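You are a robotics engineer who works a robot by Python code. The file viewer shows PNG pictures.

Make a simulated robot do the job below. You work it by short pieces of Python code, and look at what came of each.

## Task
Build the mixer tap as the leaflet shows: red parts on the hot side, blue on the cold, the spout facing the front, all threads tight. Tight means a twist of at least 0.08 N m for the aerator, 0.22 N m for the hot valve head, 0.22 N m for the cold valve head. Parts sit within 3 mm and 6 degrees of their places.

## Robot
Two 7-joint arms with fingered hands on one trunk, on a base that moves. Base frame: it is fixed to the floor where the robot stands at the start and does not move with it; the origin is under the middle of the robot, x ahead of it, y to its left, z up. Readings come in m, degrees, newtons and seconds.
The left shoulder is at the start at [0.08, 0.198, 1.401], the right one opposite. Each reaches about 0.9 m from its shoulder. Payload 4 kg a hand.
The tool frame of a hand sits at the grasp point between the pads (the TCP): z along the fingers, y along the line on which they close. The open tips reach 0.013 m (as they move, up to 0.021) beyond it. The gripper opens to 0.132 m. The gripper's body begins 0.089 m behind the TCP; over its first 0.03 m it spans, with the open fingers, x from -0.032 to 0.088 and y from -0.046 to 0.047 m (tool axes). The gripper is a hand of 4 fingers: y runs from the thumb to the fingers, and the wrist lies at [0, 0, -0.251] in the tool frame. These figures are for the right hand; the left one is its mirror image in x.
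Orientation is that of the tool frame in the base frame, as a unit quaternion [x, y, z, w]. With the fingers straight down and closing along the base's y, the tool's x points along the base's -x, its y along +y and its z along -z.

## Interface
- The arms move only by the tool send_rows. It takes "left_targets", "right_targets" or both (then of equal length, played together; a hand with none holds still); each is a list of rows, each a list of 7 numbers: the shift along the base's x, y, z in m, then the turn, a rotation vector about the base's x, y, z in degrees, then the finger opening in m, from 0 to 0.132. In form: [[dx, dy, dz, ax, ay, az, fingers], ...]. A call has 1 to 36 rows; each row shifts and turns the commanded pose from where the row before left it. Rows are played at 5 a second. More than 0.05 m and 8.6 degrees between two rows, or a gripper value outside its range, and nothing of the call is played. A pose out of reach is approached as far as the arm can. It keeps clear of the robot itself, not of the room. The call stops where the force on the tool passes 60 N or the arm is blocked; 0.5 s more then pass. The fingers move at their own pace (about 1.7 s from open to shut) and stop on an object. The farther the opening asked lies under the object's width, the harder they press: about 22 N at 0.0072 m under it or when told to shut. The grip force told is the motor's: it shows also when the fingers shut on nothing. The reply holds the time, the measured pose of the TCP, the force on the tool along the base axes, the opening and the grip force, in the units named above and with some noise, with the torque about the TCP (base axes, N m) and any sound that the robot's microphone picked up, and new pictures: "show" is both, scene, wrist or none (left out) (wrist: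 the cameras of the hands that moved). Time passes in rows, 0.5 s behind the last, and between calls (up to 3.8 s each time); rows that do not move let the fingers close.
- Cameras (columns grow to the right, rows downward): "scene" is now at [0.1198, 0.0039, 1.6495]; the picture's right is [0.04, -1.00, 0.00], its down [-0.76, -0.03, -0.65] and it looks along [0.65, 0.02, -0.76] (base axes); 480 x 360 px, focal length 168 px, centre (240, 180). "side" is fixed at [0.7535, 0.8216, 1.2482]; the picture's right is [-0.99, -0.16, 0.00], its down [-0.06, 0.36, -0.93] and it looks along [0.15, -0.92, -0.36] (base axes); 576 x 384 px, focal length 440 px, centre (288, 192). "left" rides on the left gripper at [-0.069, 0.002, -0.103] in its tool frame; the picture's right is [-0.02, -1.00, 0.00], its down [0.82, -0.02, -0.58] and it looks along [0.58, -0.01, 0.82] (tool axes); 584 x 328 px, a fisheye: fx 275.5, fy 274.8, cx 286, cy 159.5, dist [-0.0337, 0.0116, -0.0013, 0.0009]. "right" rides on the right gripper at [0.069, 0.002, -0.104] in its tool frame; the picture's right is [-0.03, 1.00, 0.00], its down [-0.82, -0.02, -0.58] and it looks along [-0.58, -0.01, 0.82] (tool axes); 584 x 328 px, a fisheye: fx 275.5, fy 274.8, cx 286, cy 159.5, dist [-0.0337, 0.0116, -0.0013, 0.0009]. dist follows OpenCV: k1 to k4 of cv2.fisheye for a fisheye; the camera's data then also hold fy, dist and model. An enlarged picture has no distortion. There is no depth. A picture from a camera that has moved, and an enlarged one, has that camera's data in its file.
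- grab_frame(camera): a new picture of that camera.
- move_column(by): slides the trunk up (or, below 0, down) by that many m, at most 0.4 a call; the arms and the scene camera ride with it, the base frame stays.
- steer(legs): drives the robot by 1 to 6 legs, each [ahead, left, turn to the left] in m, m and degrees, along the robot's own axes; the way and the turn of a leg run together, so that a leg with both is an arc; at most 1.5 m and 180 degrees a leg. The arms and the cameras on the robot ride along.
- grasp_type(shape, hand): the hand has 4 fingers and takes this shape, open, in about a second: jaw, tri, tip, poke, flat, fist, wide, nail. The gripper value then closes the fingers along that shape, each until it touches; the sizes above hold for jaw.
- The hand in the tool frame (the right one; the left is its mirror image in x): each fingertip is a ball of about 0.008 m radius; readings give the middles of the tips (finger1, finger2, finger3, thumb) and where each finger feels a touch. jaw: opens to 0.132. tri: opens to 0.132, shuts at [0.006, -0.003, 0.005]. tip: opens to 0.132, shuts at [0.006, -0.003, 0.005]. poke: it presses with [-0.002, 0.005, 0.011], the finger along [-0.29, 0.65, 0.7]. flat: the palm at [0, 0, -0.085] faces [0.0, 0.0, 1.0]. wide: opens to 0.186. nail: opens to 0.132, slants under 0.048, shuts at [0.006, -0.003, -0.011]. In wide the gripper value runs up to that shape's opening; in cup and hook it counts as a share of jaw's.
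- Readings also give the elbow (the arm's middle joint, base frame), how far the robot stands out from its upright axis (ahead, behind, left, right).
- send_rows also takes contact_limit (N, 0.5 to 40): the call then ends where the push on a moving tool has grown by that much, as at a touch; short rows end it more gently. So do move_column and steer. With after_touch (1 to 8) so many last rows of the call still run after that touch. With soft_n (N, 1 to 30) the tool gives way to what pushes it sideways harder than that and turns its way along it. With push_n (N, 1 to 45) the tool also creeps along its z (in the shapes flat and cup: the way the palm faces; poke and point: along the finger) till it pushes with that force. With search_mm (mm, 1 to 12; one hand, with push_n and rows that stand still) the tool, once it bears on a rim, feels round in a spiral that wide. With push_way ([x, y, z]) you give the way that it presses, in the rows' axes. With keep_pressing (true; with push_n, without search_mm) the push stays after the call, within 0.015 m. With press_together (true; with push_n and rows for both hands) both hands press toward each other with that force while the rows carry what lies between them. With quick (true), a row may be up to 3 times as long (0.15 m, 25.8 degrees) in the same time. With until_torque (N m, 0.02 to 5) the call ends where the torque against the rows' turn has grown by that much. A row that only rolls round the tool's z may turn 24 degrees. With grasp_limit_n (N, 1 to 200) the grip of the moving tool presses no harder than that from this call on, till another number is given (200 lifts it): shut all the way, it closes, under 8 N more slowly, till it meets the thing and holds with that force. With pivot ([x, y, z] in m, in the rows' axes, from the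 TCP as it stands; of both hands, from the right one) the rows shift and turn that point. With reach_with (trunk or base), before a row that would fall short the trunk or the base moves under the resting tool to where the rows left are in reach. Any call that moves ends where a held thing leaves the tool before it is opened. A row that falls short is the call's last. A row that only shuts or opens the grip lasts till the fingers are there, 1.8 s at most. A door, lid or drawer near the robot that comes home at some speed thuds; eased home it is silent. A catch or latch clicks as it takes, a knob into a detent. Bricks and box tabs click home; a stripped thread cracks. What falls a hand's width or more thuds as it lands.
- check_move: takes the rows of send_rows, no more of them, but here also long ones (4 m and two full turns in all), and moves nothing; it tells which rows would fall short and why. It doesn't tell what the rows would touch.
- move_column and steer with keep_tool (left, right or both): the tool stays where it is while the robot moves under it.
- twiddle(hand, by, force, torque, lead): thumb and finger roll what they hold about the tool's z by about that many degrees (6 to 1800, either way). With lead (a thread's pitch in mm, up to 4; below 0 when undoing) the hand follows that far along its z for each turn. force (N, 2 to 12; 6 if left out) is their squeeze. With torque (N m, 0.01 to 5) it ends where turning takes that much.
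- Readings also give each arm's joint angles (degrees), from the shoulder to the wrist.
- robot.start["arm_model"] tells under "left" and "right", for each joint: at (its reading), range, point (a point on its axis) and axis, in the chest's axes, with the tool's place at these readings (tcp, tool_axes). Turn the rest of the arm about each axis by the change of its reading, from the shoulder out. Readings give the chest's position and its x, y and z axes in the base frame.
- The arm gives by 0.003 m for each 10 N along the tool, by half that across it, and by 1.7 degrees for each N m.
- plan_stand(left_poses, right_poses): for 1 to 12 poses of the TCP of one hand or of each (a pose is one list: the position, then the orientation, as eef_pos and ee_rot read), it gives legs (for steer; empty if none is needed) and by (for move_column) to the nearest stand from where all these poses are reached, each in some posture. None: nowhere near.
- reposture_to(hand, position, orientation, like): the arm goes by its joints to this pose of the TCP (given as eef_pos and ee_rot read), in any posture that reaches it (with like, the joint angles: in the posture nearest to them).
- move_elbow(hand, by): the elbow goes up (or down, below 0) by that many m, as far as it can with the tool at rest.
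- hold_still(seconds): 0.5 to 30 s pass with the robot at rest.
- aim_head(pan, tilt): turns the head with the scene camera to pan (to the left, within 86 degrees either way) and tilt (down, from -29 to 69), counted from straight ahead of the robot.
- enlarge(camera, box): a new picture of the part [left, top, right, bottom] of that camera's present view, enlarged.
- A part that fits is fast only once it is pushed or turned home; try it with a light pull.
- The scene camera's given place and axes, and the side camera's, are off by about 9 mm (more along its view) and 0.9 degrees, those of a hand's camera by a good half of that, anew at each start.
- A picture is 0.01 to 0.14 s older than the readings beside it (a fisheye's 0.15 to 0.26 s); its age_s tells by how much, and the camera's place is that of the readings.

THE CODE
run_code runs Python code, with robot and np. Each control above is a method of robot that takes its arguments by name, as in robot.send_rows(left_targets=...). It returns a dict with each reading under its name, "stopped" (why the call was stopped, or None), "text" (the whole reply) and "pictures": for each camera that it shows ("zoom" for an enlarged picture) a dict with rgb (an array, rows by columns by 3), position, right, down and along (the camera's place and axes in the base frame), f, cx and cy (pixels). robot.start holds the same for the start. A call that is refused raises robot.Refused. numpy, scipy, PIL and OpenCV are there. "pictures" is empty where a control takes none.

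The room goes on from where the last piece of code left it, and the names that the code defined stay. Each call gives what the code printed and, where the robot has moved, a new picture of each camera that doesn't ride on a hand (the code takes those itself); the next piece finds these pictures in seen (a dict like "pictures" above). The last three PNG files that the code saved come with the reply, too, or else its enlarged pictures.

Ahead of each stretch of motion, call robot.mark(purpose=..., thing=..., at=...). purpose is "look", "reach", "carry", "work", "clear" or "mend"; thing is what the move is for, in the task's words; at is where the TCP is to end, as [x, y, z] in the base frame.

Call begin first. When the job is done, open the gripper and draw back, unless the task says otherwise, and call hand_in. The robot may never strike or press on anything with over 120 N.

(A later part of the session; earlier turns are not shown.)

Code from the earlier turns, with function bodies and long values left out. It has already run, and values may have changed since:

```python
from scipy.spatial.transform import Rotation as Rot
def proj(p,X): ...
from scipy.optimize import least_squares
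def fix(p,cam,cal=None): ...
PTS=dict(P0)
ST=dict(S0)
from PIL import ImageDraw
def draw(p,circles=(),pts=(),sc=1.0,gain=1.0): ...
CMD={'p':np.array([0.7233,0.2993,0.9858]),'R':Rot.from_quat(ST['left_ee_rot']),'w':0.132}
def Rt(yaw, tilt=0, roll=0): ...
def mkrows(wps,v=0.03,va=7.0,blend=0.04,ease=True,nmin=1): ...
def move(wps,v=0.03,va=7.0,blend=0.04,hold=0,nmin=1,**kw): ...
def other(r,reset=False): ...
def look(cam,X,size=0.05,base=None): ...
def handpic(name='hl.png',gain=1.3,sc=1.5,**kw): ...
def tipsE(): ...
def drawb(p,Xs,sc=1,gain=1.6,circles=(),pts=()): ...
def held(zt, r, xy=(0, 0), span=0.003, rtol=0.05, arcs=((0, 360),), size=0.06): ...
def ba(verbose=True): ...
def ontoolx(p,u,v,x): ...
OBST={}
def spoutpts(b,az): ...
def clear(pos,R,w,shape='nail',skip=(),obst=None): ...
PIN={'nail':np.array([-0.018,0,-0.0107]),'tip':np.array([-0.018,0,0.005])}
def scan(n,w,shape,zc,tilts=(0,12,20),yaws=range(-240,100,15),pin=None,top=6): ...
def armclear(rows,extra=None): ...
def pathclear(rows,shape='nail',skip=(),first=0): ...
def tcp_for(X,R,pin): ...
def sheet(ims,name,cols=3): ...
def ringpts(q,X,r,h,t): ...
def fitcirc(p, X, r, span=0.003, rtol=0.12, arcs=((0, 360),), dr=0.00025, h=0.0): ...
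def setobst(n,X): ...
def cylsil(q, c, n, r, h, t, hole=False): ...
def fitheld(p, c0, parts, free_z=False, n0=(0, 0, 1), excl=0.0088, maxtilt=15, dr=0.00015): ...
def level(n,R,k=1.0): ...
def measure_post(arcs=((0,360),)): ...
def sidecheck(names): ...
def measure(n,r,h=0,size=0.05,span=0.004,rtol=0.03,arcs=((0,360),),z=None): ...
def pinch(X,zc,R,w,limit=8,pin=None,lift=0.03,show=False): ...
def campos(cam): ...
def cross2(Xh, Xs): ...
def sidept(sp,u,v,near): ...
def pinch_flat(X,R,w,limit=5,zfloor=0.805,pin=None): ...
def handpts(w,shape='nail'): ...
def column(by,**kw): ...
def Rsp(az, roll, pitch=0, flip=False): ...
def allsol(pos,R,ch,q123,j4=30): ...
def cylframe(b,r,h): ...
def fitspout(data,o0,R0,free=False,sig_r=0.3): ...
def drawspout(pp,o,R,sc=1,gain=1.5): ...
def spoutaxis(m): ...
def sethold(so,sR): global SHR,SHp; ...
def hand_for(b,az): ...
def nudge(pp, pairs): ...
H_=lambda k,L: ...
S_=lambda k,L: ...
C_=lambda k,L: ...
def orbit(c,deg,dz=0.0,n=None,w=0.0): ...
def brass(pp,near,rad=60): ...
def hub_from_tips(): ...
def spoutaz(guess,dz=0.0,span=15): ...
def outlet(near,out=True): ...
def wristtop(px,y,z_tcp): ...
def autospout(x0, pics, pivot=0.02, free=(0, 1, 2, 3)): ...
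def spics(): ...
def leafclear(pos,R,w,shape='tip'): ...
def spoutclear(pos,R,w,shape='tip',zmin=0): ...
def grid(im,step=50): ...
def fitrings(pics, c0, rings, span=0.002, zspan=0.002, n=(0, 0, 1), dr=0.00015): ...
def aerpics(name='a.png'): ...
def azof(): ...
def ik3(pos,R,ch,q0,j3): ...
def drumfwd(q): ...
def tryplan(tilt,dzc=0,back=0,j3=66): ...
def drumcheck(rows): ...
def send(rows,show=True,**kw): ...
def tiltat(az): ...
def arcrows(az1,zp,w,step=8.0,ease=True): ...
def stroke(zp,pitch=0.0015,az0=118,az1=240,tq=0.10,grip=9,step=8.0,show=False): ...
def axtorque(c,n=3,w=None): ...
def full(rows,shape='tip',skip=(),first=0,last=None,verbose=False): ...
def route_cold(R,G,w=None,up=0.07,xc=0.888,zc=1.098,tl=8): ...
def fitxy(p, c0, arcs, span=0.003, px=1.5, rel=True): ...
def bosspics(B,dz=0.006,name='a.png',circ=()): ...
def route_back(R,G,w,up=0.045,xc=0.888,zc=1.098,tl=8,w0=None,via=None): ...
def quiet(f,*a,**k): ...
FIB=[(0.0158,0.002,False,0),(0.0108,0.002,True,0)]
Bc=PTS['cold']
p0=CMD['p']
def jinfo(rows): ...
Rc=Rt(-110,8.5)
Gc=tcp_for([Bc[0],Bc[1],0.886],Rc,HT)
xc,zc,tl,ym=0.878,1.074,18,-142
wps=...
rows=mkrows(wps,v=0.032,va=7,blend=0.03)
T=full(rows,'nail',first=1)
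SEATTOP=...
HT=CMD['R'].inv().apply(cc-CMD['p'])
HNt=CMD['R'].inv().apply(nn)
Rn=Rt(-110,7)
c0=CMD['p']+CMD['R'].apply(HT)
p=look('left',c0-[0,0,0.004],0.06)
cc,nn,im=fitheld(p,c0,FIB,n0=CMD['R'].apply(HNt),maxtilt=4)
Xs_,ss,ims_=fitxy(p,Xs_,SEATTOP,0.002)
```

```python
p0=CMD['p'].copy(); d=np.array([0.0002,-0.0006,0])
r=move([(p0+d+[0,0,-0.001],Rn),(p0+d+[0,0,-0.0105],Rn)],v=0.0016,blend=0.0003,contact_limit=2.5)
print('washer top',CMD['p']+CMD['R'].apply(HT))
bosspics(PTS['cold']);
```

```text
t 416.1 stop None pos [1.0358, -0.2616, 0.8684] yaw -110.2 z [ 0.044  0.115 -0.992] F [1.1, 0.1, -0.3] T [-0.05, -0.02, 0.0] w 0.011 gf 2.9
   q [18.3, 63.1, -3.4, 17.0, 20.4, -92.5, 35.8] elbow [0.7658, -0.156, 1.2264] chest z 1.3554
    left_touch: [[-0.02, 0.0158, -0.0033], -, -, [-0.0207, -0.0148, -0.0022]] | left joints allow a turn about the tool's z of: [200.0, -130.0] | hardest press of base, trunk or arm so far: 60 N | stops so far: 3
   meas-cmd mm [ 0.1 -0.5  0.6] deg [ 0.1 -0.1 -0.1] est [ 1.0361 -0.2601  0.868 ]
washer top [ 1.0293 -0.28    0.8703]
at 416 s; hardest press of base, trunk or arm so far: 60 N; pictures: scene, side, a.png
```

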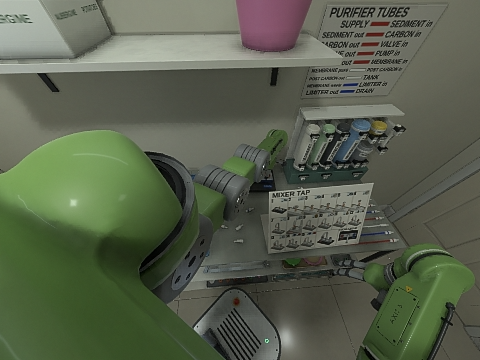

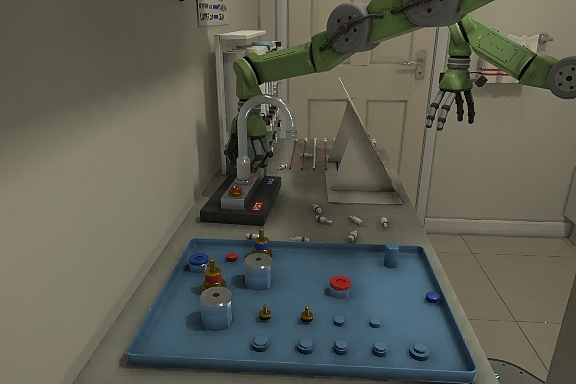

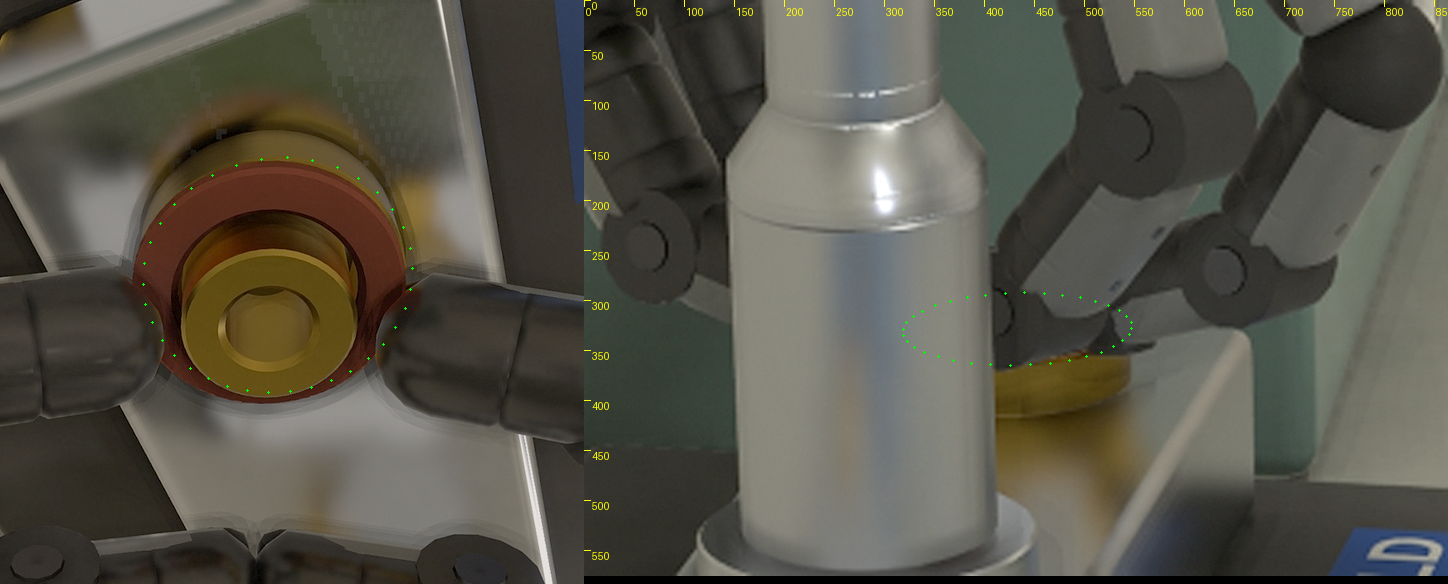

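```python
robot.mark(purpose='clear',thing='fibre washer (cold side)',at=[float(x) for x in CMD['p']+[0,0,0.03]])
r=send([[0,0,0.0003,0,0,0,0.040]])
p=look('left',PTS['cold']+[0,0,0.005],0.06)
ja=look('side',PTS['jumpA']-[0,0,0.012],0.045); jb=look('side',PTS['jumpB']-[0,0,0.012],0.045)
def ladder(n): 
    X=PTS[n]; return [(np.array([X[0],X[1],z]),r_) for z,r_ in ((0.832,0.003),(0.821,0.009),(0.814,0.009),(0.805,0.007))]
sheet([draw(p,[(PTS['cold'],0.0158)],[],1,1.6),grid(draw(ja,ladder('jumpA'),[],1.15,1.4)),grid(draw(jb,ladder('jumpB'),[],1.15,1.4))],'a.png',3)
print(PTS['jumpA'],PTS['jumpB'])
scan('jumpA',0.028,'tip',0.8185,tilts=(8,14),yaws=range(-240,-60,15))
scan('jumpB',0.028,'tip',0.8185,tilts=(8,14),yaws=range(-240,-60,15))
```

```text
t 417.6 stop None pos [1.0357, -0.2615, 0.8681] yaw -110.2 z [ 0.041  0.116 -0.992] F [0.1, 0.4, 0.2] T [0.0, 0.0, -0.02] w 0.0403 gf 0.0
   q [18.3, 63.1, -3.4, 17.0, 20.4, -92.5, 35.8] elbow [0.7658, -0.156, 1.2264] chest z 1.3554
    left joints allow a turn about the tool's z of: [210.0, -130.0] | hardest press of base, trunk or arm so far: 60 N | stops so far: 3
   meas-cmd mm [-0.1 -0.2 -0.2] deg [ 0.1  0.1 -0. ] est [ 1.036  -0.2602  0.8682]
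[0.8774 0.2597 0.8326] [0.8133 0.2532 0.8326]
jumpA tilt 8 -240:-0 -225:-7 -210:-8 -195:-1 -180:6 -165:10 -150:1 -135:-5 -120:-8 -105:-4 -90:4 -75:1
jumpA tilt 14 -240:0 -225:-5 -210:-5 -195:0 -180:6 -165:10 -150:3 -135:-2 -120:-6 -105:-2 -90:4 -75:1
jumpB tilt 8 -240:14 -225:10 -210:6 -195:8 -180:16 -165:14 -150:7 -135:7 -120:4 -105:6 -90:12 -75:10
jumpB tilt 14 -240:14 -225:13 -210:8 -195:10 -180:17 -165:15 -150:9 -135:9 -120:8 -105:9 -90:12 -75:13
at 418 s; hardest press of base, trunk or arm so far: 60 N; pictures: scene, side, a.png
```

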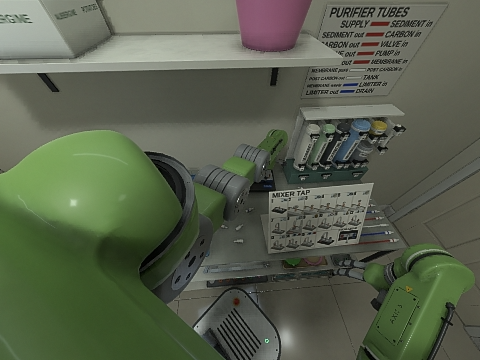

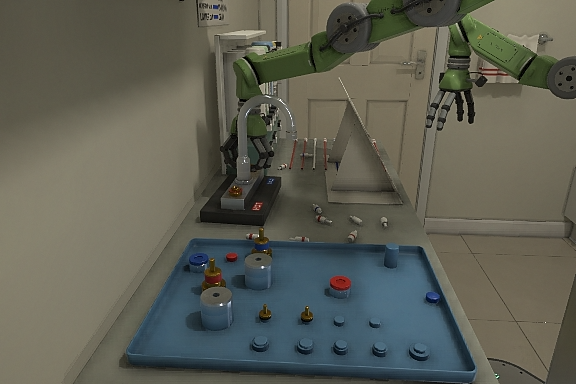

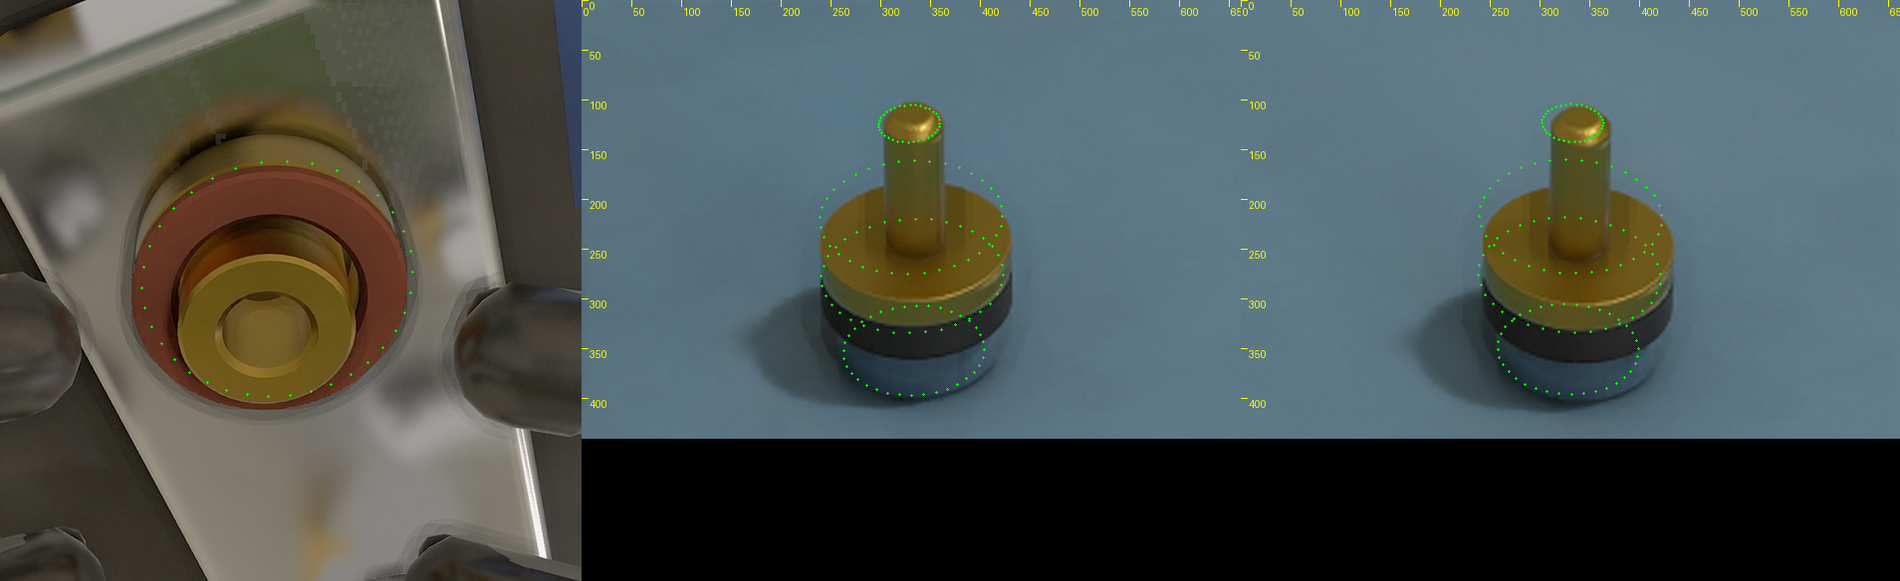

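```python
for n_ in ('jumpA','jumpB'):
    X=PTS[n_]; PTS[n_]=np.array([X[0]-0.0004,X[1],0.818]); OBST[n_]=[(X[0],X[1],0.003,0.8326),(X[0],X[1],0.0093,0.818)]
Rj=Rt(-168,12); Xj=PTS['jumpA']; Gj=tcp_for([Xj[0],Xj[1],0.816],Rj,PIN['tip'])
p0=CMD['p']; xc,zc,tl,ym=0.878,1.076,18,-150
wps=[(p0+[-0.004,-0.006,0.06],CMD['R']),(np.array([0.985,-0.29,1.02]),Rt(-118,10)),(np.array([xc+0.012,-0.27,zc]),Rt(ym,tl)),(np.array([xc+0.003,-0.11,zc]),Rt(ym-5,tl)),(np.array([0.895,0.13,0.965]),Rt(-166,13))]
rows=mkrows(wps,v=0.036,va=7,blend=0.03); T=full(rows,'nail'); jinfo(rows); print(T[:,1].round())
print(robot.check_move(left_targets=rows)['text'])
```

```text
rows 23 | hand: obst 14 (tap_cold,0) spout 17 leaf 68 | arm: spout 37 leaf 76 shelf 70 | trunk: back 31 drum 35 elbow 164 | reach 639 | q [  68  -17   57   81   55 -138  -45]
   jmin [   5  -32    8   18   23 -154  -45] jmax [ 68  55  91  84  55 -98  50]
[ 17.  21.  30.  37.  31.  31.  24.  25.  34.  41.  37.  30.  22.  29.  46.  65.  88. 112. 141. 171. 202. 228. 240.]
every row is in reach
left fingertips at the last pose, as now bent (base frame): [[0.881, 0.099, 0.974], [0.915, 0.107, 0.982], [0.901, 0.162, 0.982], [0.866, 0.153, 0.974]]
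at 418 s; hardest press of base, trunk or arm so far: 60 N; pictures: scene, side
```

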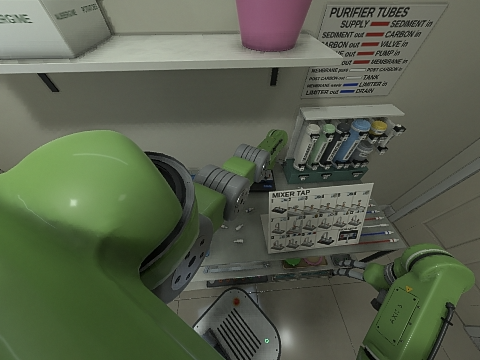

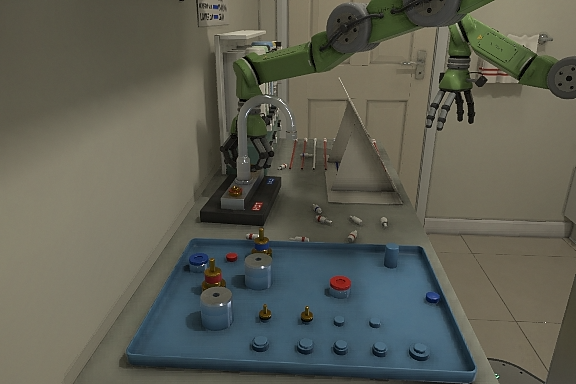

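```python
robot.mark(purpose='reach',thing='jumper',at=[float(x) for x in Gj])
r=send(rows)
if not r['stopped']:
    r=robot.grasp_type(shape='tip',hand='left'); CMD['w']=0.132; other(r)
    rows=mkrows([(Gj+[0,-0.015,0.105],Rj,0.028),(Gj+[0,0,0.035],Rj,0.028)],v=0.024,va=6,blend=0.025); full(rows)
    r=send(rows)
    JUMP=[(0.0093,0,-130,130),(0.0093,-0.003,-70,70),(0.0093,-0.007,-70,70)]
    p=look('left',Xj,0.05); X,s,im=fitxy(p,Xj,JUMP); print(X,X-Xj,s)
    sheet([handpic(None,sc=1.3),im],'a.png',3)
```

```text
t 423.3 stop None pos [0.894, 0.1314, 0.9657] yaw -165.8 z [ 0.214  0.055 -0.975] F [0.5, -0.4, 1.3] T [0.01, 0.02, -0.03] w 0.0403 gf 0.0
   q [65.9, -18.1, 62.6, 73.7, 50.6, -133.3, -46.8] elbow [0.5717, 0.0131, 1.0987] chest z 1.3534
    left joints allow a turn about the tool's z of: [140.0, -230.0] | hardest press of base, trunk or arm so far: 60 N | stops so far: 3
   meas-cmd mm [-0.5  1.5  0.5] deg [-0.   0.3  0.4] est [0.8946 0.1311 0.9653]
t 424.2 stop None pos [0.894, 0.1314, 0.9658] yaw -165.8 z [ 0.214  0.055 -0.975] F [-0.1, 0.5, -0.3] T [-0.01, 0.0, 0.03] w 0.1277 gf 0.0
   q [65.9, -18.1, 62.6, 73.7, 50.6, -133.3, -46.8] elbow [0.5717, 0.0131, 1.0987] chest z 1.3534
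    hardest press of base, trunk or arm so far: 60 N | stops so far: 3
   meas-cmd mm [-0.1  0.4  0.2] est [0.8946 0.1313 0.9654]
rows 10 | hand: obst 13 (shroudA,9) spout 262 leaf 331 | arm: spout 293 leaf 260 shelf 168 | trunk: back 89 drum 74 elbow 192 | reach 507 | q [  82    1   39   62   41 -111  -79]
t 426.8 stop None pos [0.8917, 0.2631, 0.8604] yaw -168.3 z [ 0.202  0.043 -0.979] F [0.9, -0.8, 0.0] T [0.01, 0.02, 0.02] w 0.0282 gf 0.1
   q [82.4, 0.5, 39.6, 61.4, 41.0, -110.5, -79.3] elbow [0.5948, 0.0669, 1.0805] chest z 1.3534
    left joints allow a turn about the tool's z of: [90.0, -260.0] | hardest press of base, trunk or arm so far: 60 N | stops so far: 3
   meas-cmd mm [-1.4 -0.1  0.4] deg [-0.   0.  -0.3] est [0.8925 0.2631 0.8598]
[0.8786 0.2595 0.818 ] [ 0.0016 -0.0002  0.    ] 5.732945687245485
at 427 s; hardest press of base, trunk or arm so far: 60 N; pictures: scene, side, a.png
```

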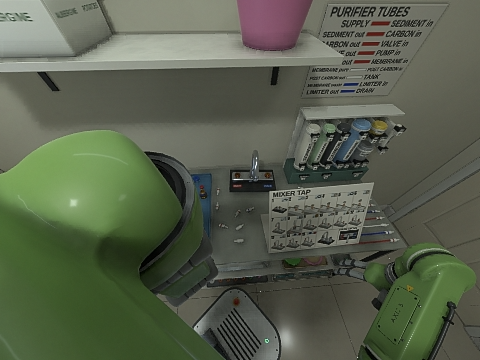

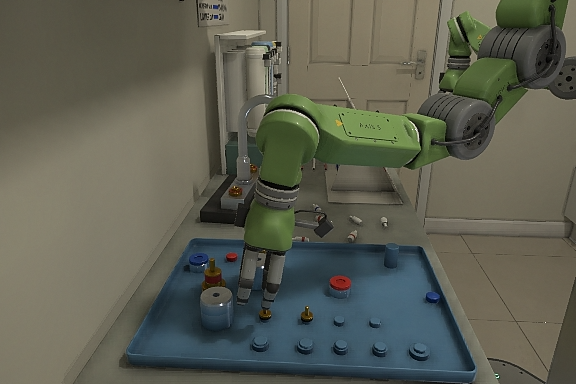

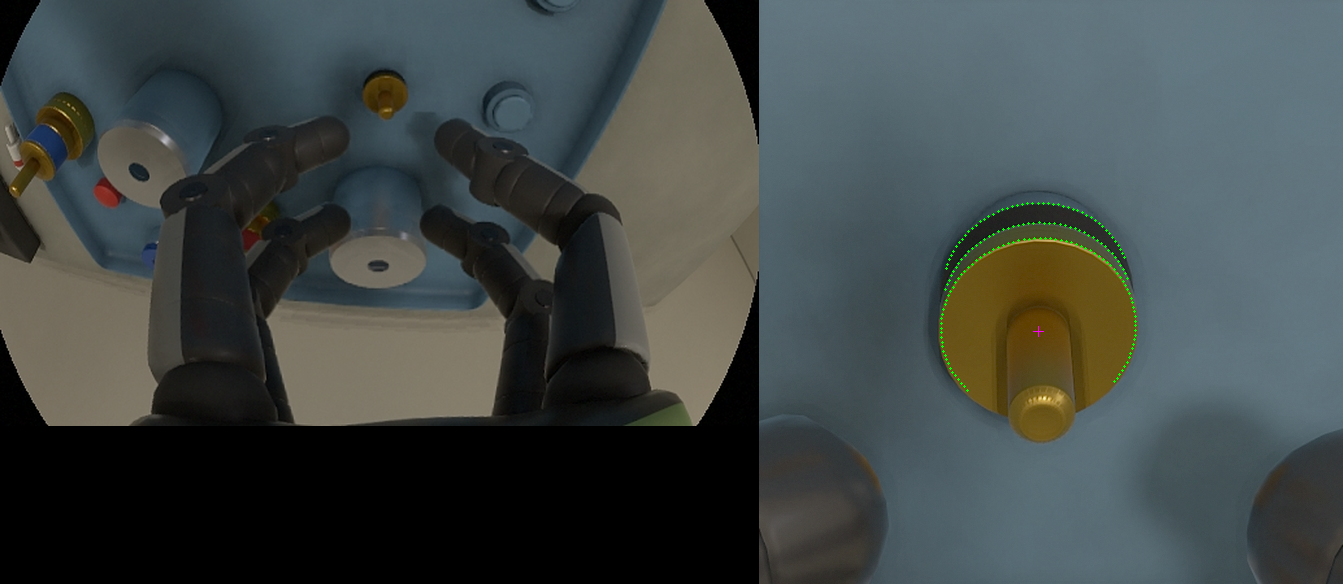

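```python
X=X-[0.0005,0,0]
print(clear(tcp_for([X[0],X[1],0.816],Rj,PIN['tip']),Rj,0.0,'tip',('jumpA',))[:2])
ok=pinch(X,0.8160,Rj,0.028,limit=9,pin=PIN['tip'])
if ok:
    r=send([[0,0,0.006,0,0,0,0.0],[0,0,0.009,0,0,0,0.0]],show=False); print(ST['left_touch'],ST['left_fingertips'],ST['left_force'])
pc=CMD['p']+CMD['R'].apply(PIN['tip'])
JH=[(0.0093,0.007,False,0),(0.003,0.001,False,-0.0140)]
p=look('left',pc+[0,0,0.004],0.05); cc,nn,im=fitheld(p,pc+[0,0,0.002],JH,maxtilt=8); print(cc,cc-pc)
s1_=look('side',cc,0.06)
sheet([im,grid(draw(s1_,[(cc,0.0093),(cc-nn*0.007,0.0093),(cc+nn*0.0146,0.003)],[],1.5,1.4))],'a.png')
```

```text
[(np.float64(0.006735087414990758), 'shroudA'), (np.float64(0.02789655723973891), 'stub0')]
t 430.4 stop None pos [0.8931, 0.2633, 0.8264] yaw -167.9 z [ 0.201  0.043 -0.979] F [-0.4, 0.0, 0.6] T [0.03, 0.0, 0.0] w 0.0087 gf 7.2
   q [82.2, 2.3, 35.1, 59.2, 37.4, -103.5, -82.5] elbow [0.5949, 0.0661, 1.074] chest z 1.3534
    left_mean force: [0.2, 0.29, 0.28] | left_touch: [-, -, -, [-0.0183, -0.0091, 0.0058]] | left joints allow a turn about the tool's z of: [90.0, -260.0] | hardest press of base, trunk or arm so far: 60 N | stops so far: 3
   meas-cmd mm [-0.8  0.3  0.9] deg [-0.   0.   0.1] est [0.8939 0.2631 0.8254]
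[[-0.0186, 0.0171, 0.005], [0.0181, 0.0081, 0.006], [0.018, -0.0061, 0.006], [-0.0197, -0.0161, 0.006]]
[[-0.0175, 0.0114, 0.0103], None, None, [-0.0191, -0.0066, 0.0067]] [[-0.018, 0.0132, 0.0051], [0.0181, 0.0059, 0.0051], [0.0181, -0.0056, 0.0042], [-0.0191, -0.0112, 0.0043]] [0.2, 0.2, 0.0]
held c(tool mm) [-19.15   2.69   2.71] axis tilt [ 3.8 -1.3] score 3.4
[0.8768 0.2565 0.8341] [-0.001 -0.003  0.002]
at 432 s; hardest press of base, trunk or arm so far: 60 N; pictures: scene, side, a.png
```

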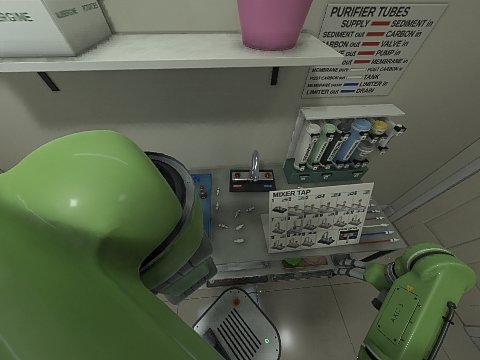

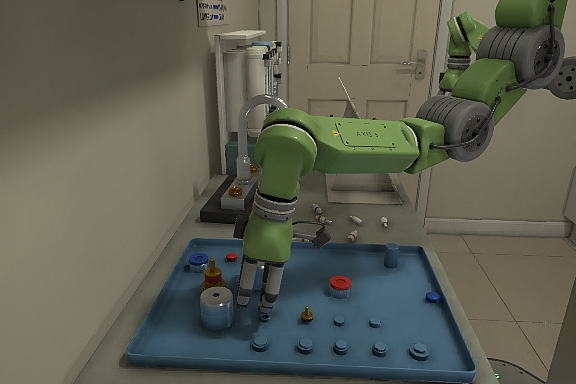

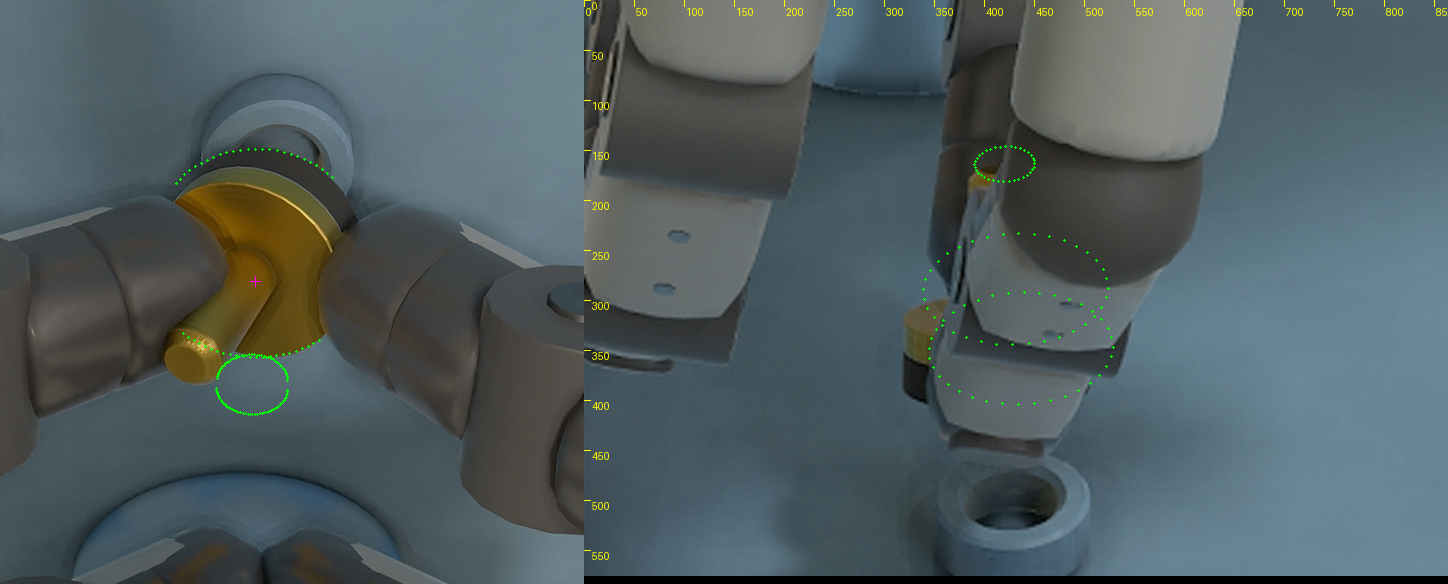

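```python
p=look('left',pc+[0,0,0.003],0.035); s1_=look('side',pc,0.04)
sheet([grid(draw(p,[],[],1.4,1.8)),grid(draw(s1_,[],[],1.7,1.8))],'a.png'); print(ST['left_grip_force'],ST['left_gripper_width'])
```

```text
8.9 0.0059
at 432 s; hardest press of base, trunk or arm so far: 60 N; pictures: a.png
```

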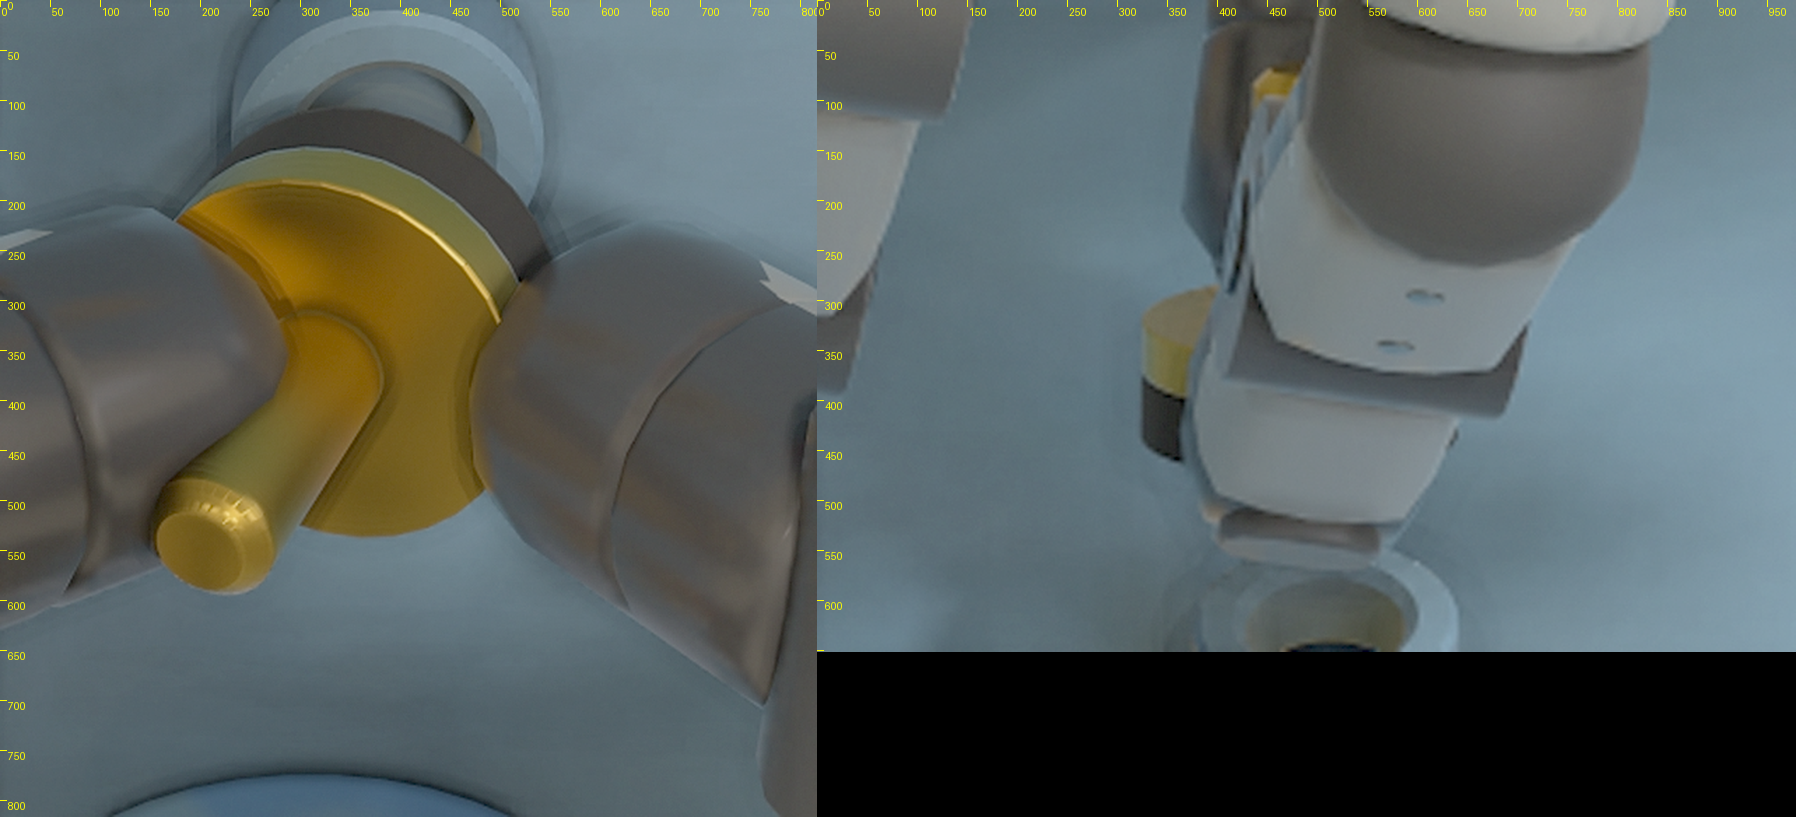

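```python
def axis_of(a): return Rot.from_rotvec([a[0],a[1],0]).apply([0,0,1.])
def ring(c,n,r,N=180):
    a=np.cross(n,[0.3,1,0.1]);a/=np.linalg.norm(a); b=np.cross(n,a); t=np.linspace(0,2*np.pi,N,endpoint=False); return c+r*(np.outer(np.cos(t),a)+np.outer(np.sin(t),b))
def fitclicks(obs,c0,a0=(0,0)):
    # obs: (picture, scale, r, h, [(u,v),...]) points on the ring of radius r at height h along the axis (r=0: the axis point)
    def f(x):
        c=c0+x[:3]*1e-3; n=axis_of(x[3:]*0.05); out=[]
        for p_,sc,r_,h,uv in obs:
            q=fix(p_,p_['cam']); mm=np.linalg.norm(c-q['position'])/q['f']*1000*(1 if p_['cam']=='left' else 0.35); uv=np.array(uv,float)/sc
            if r_==0: out+=list((proj(q,c+n*h)[0]-uv[0])*mm)
            else:
                P_=proj(q,ring(c+n*h,n,r_,720)); out+=[np.linalg.norm(P_-u,axis=1).min()*mm for u in uv]
        return np.array(out)
    s=least_squares(f,np.r_[0,0,0,np.array(a0)/0.05],diff_step=None,x_scale=1); c=c0+s.x[:3]*1e-3; n=axis_of(s.x[3:]*0.05)
    print('c',c,'n',np.round(n,3),'tilt %.1f'%np.degrees(np.arccos(n[2])),'rms mm %.2f'%np.sqrt(np.mean(s.fun**2))); return c,n
def drawrings(p_,c,n,rs,sc=1.0,gain=1.6):
    im=draw(p_,[],[],sc,gain); D=ImageDraw.Draw(im); q=fix(p_,p_['cam'])
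    for r_,h in rs:
        for u,v in proj(q,ring(c+n*h,n,r_,48))*sc: D.ellipse([u-1,v-1,u+1,v+1],fill=(0,255,0))
    return im
obs_=[(p,1.4,0.0093,0,[(180,217),(230,190),(290,181),(400,215),(460,265),(498,320),(485,490),(430,527),(370,536),(302,525)]),
(p,1.4,0.0093,-0.003,[(215,180),(260,153),(310,146),(400,170),(470,220),(520,280)]),
(p,1.4,0.0093,-0.007,[(225,160),(280,120),(350,108),(450,140),(520,205),(545,245)]),
(p,1.4,0,0.0146,[(200,552)]),(s1_,1.7,0.0093,0,[(326,315),(345,297),(345,337)]),(s1_,1.7,0.0093,-0.003,[(326,372),(350,392)])]
cj,nj=fitclicks(obs_,pc+[0.001,-0.002,0],(0.35,0.05))
JR=[(0.0093,0),(0.0093,-0.007),(0.003,0.0138),(0.003,0)]
print('tool',np.round(CMD['R'].inv().apply(cj-CMD['p'])*1000,1),np.round(CMD['R'].inv().apply(nj),3))
tp=tipsE(); 
for t in (tp[0],tp[3]):
    d=t-cj; h=d@nj; print('ball height over disc top %.1f radial %.1f'%(h*1000,np.linalg.norm(d-h*nj)*1000))
sheet([drawrings(p,cj,nj,JR),drawrings(s1_,cj,nj,JR,1.5)],'a.png')
```

```text
c [0.8788 0.2561 0.8304] n [ 0.054 -0.366  0.929] tilt 21.7 rms mm 0.09
tool [-18.1   3.5   6.7] [ 0.168  0.369 -0.914]
ball height over disc top 5.1 radial 8.5
ball height over disc top -3.3 radial 14.5
at 432 s; hardest press of base, trunk or arm so far: 60 N; pictures: a.png
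```

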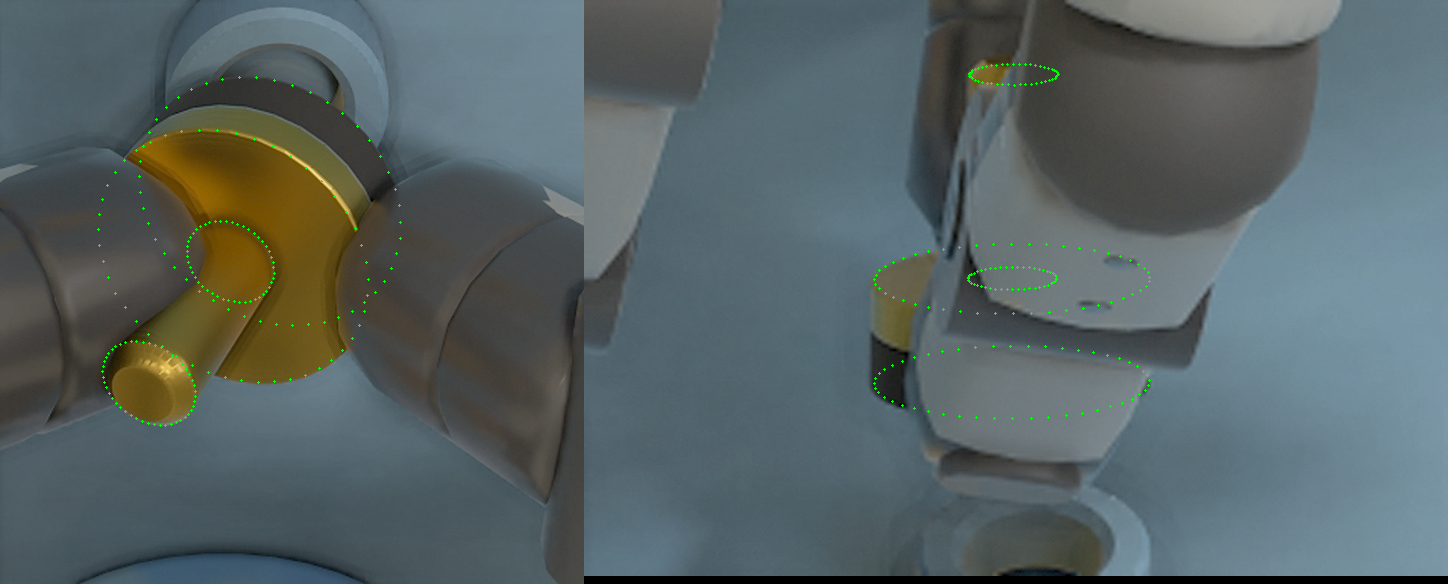

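```python
del OBST['jumpA']; OBST['stubA']=[(0.878,0.2595,0.0075,0.811)]
HT=CMD['R'].inv().apply(cj-CMD['p']); HNt=CMD['R'].inv().apply(nj)
def leveled(R,nt):
    n=R.apply(nt); ax=np.cross(n,[0,0,1.]); s=np.linalg.norm(ax); return Rot.from_rotvec(ax/max(s,1e-9)*np.arcsin(s))*R
Rh=leveled(Rt(-180,12),HNt); Bh=PTS['hot']; Gh=tcp_for([Bh[0]-0.0004,Bh[1]-0.0005,0.8767+0.007+0.014],Rh,HT)
print(np.round(Rh.apply([0,0,1]),3))
p0=CMD['p']
wps=[(p0+[0,0,0.065],CMD['R']),(np.array([0.965,0.09,0.945]),leveled(Rt(-175,12),HNt)),(Gh+[-0.005,0.03,0.035],Rh),(Gh,Rh)]
rows=mkrows(wps,v=0.026,va=5,blend=0.025); full(rows+[[0,0,-0.014,0,0,0,0]],first=0,last=-1); jinfo(rows)
robot.mark(purpose='carry',thing='jumper (hot side)',at=[float(x) for x in Gh-[0,0,0.014]])
r=send(rows); print(ST['left_fingertips'])
c0=CMD['p']+CMD['R'].apply(HT); n0=CMD['R'].apply(HNt)
p=look('left',c0-[0,0,0.008],0.06); s1_=look('side',c0-[0,0,0.012],0.06)
ST_=np.array([Bh[0]-0.0004,Bh[1]-0.0005,0.8767])
im1=drawrings(p,c0,n0,JR,1.3); im2=drawrings(s1_,c0,n0,JR,1.8)
sheet([grid(im1),grid(im2)],'a.png')
```

```text
[ 0.183 -0.362 -0.914]
rows 22 | hand: obst 7 (shroudA,0) spout 51 leaf 233 | arm: spout 129 leaf 175 shelf 189 | trunk: back 107 drum 117 elbow 225 | reach 555 | q [  45   15   39   44   54 -105  -54]
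   jmin [  45   -1   39   45   40 -129  -80] jmax [  82   14   55   62   70 -107  -50]
t 436.6 stop None pos [1.0412, -0.1037, 0.9048] yaw -175.7 z [ 0.185 -0.364 -0.913] F [0.8, 0.3, -0.8] T [-0.01, 0.01, 0.03] w 0.0063 gf 9.5
   q [45.6, 13.9, 42.1, 42.6, 54.9, -105.8, -53.6] elbow [0.6832, -0.0137, 1.1257] chest z 1.3527
    left_touch: [[-0.018, 0.0109, 0.011], -, -, [-0.0193, -0.0055, 0.0056]] | left joints allow a turn about the tool's z of: [120.0, -240.0] | hardest press of base, trunk or arm so far: 60 N | stops so far: 3
   meas-cmd mm [-0.3  0.1 -0.9] deg [-0.2 -0.1  0.1] est [ 1.0417 -0.1045  0.905 ]
[[-0.018, 0.0132, 0.0051], [0.0181, 0.0059, 0.0051], [0.0181, -0.0056, 0.0042], [-0.0191, -0.0112, 0.0043]]
at 437 s; hardest press of base, trunk or arm so far: 60 N; pictures: scene, side, a.png
```

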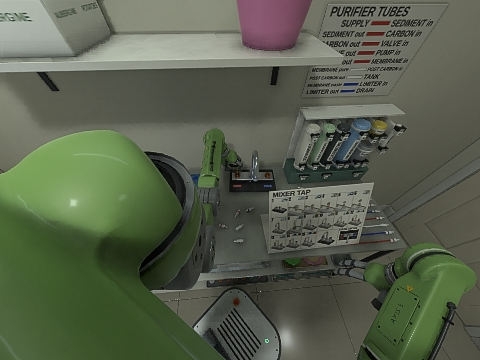

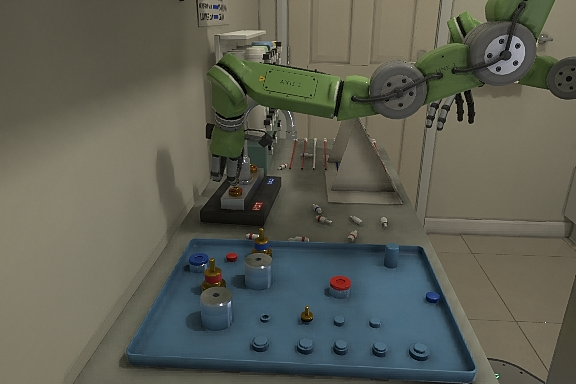

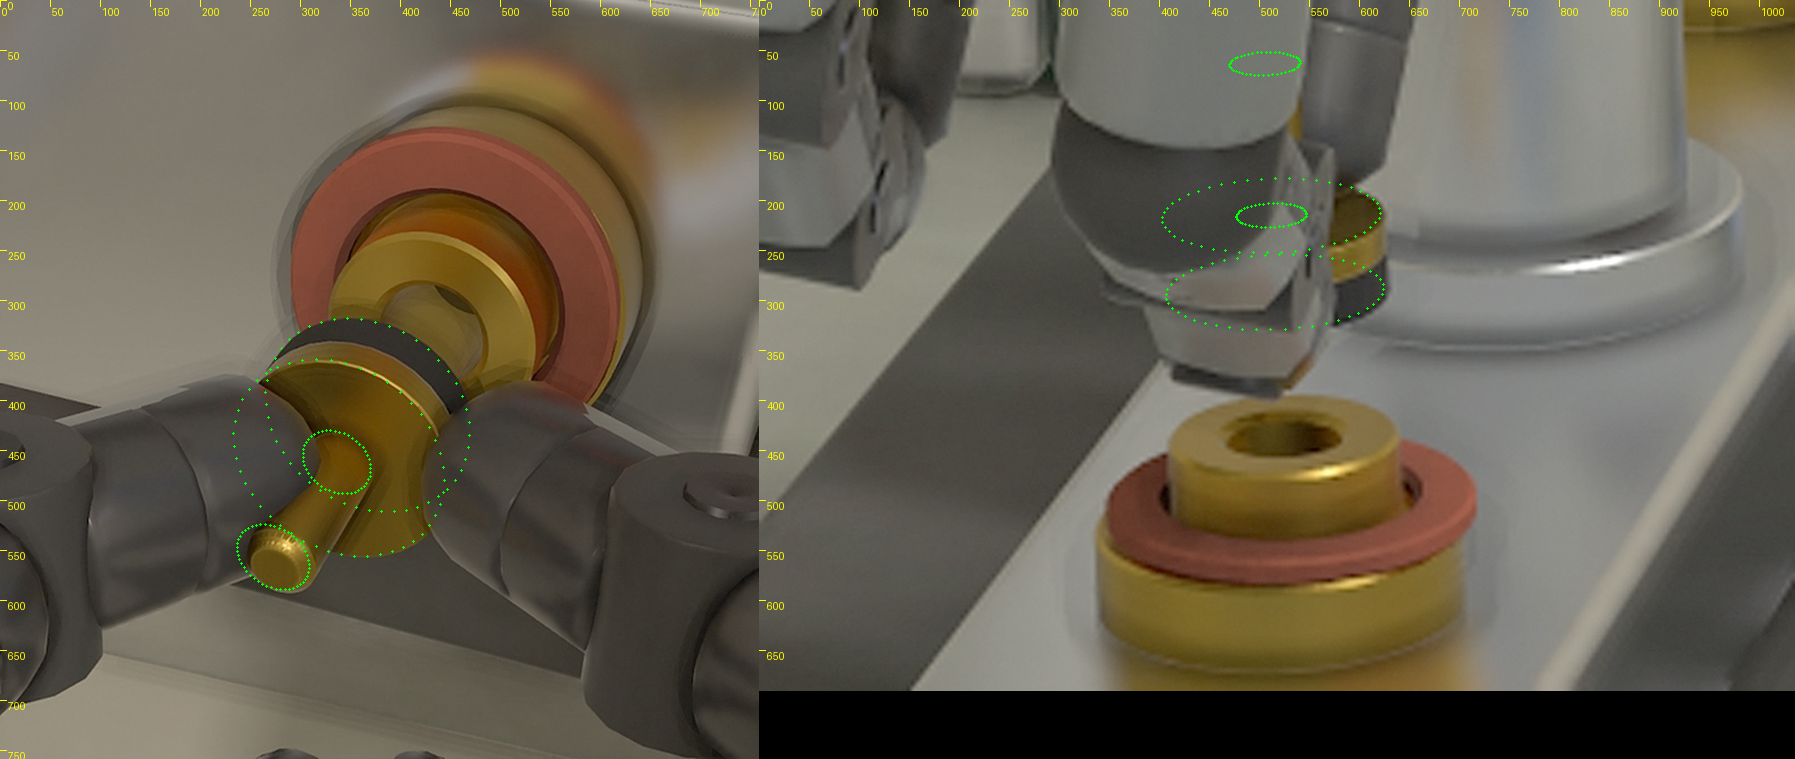

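```python
obs_=[(p,1.3,0.0093,0,[(263,381),(290,364),(322,361),(370,375),(410,400),(437,432),(428,530),(395,553),(360,556),(330,550)]),
(p,1.3,0.0093,-0.007,[(275,350),(310,324),(350,318),(400,333),(440,367),(463,398)]),
(p,1.3,0,0.0146,[(275,567)]),(s1_,1.8,0.0093,0,[(625,215)]),(s1_,1.8,0.0093,-0.007,[(630,290),(580,324)])]
cj,nj=fitclicks(obs_,c0,(0,0))
Xs_,ss,ims_=fitxy(p,ST_,[(0.0058,0,-100,80),(0.0099,-0.0005,-90,90)],0.002); print(Xs_,ss,'diff mm',np.round((Xs_-(cj-nj*0.009))*1000,1))
sheet([ims_,drawrings(p,cj,nj,JR),draw(s1_,[(Xs_,0.0099),(cj-nj*0.007,0.0093)],[],1.2,1.5)],'a.png')
```

```text
c [ 1.025  -0.1114  0.8973] n [0.006 0.037 0.999] tilt 2.2 rms mm 0.14
[ 1.0243 -0.1104  0.8767] 6.047093113389603 diff mm [ -0.7   1.3 -11.6]
at 437 s; hardest press of base, trunk or arm so far: 60 N; pictures: a.png
```

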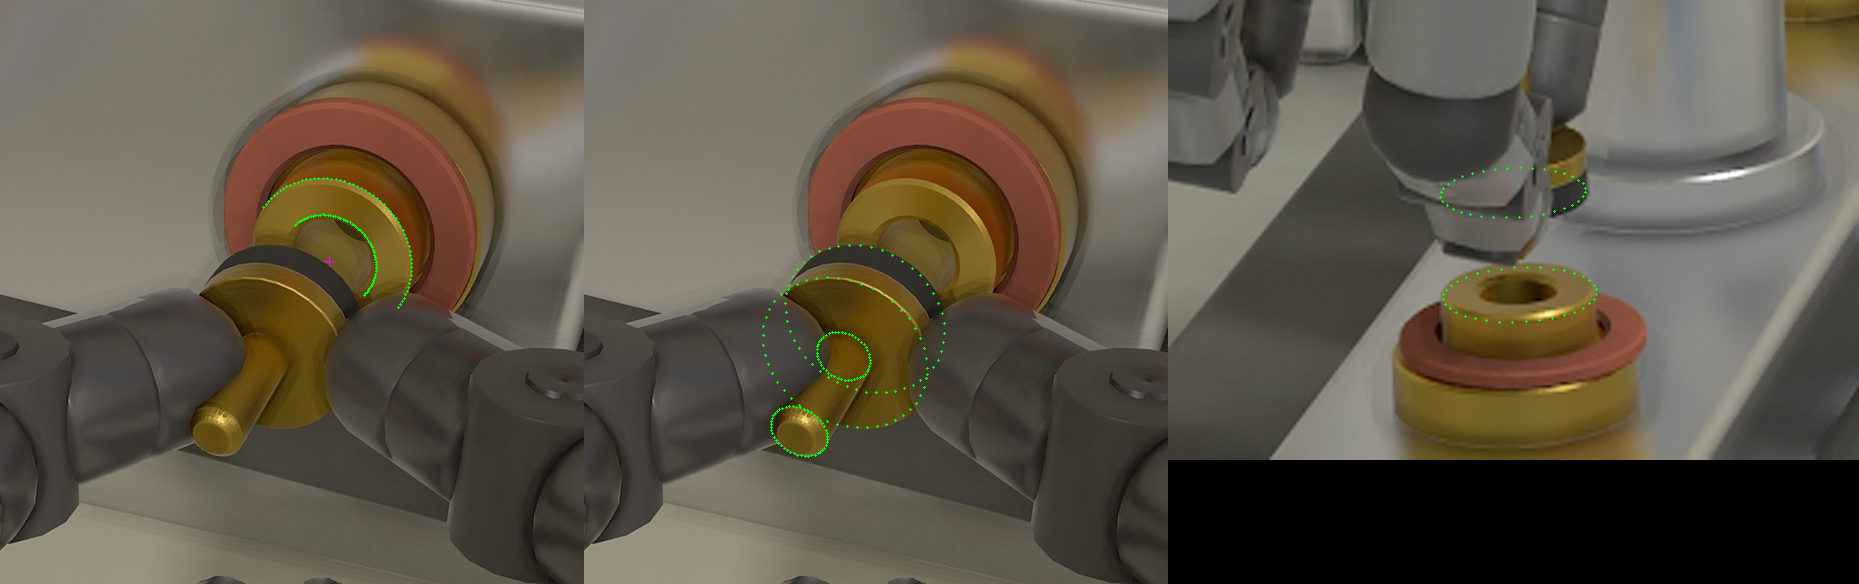

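```python
p0=CMD['p'].copy(); d=np.array([-0.0005,0.0012,0]); HT=CMD['R'].inv().apply(cj-CMD['p']); HNt=CMD['R'].inv().apply(nj)
r=move([(p0+d+[0,0,-0.004],CMD['R']),(p0+d+[0,0,-0.0145],CMD['R'])],v=0.0018,blend=0.001,contact_limit=1.8)
c0=CMD['p']+CMD['R'].apply(HT); print('disc top',c0,ST['left_touch'])
p=look('left',c0-[0,0,0.004],0.055); s1_=look('side',c0-[0,0,0.006],0.06)
sheet([drawrings(p,c0,nj,JR,1.1),grid(drawrings(s1_,c0,nj,JR,1.7))],'a.png')
```

```text
t 439.3 stop stopped in row 10 (left hand): the force on the tool changed by as much as was asked; the commanded pose now lies on the row's line, as far along as the tool got pos [1.0425, -0.1034, 0.893] yaw -175.7 z [ 0.185 -0.364 -0.913] F [-0.6, 0.6, 0.8] T [0.0, 0.0, -0.02] w 0.0064 gf 8.5
   q [45.7, 14.7, 40.1, 42.0, 53.9, -103.5, -55.4] elbow [0.6855, -0.0163, 1.1265] chest z 1.3527
    left_touch: [[-0.0178, 0.0107, 0.01], -, -, [-0.0196, -0.0061, 0.0054]] | left joints allow a turn about the tool's z of: [120.0, -240.0] | hardest press of base, trunk or arm so far: 60 N | stops so far: 3 | stopped in row 10 (left hand): the force on the tool changed by as much as was asked; the commanded pose now lies on the row's line, as far along as the tool got
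   meas-cmd mm [ 1.5 -0.5  2.7] deg [-0. -0.  0.] est [ 1.0427 -0.1038  0.8932]
disc top [ 1.0261 -0.1107  0.8855] [[-0.0178, 0.0107, 0.01], None, None, [-0.0196, -0.0061, 0.0054]]
at 439 s; hardest press of base, trunk or arm so far: 60 N; pictures: scene, side, a.png
```

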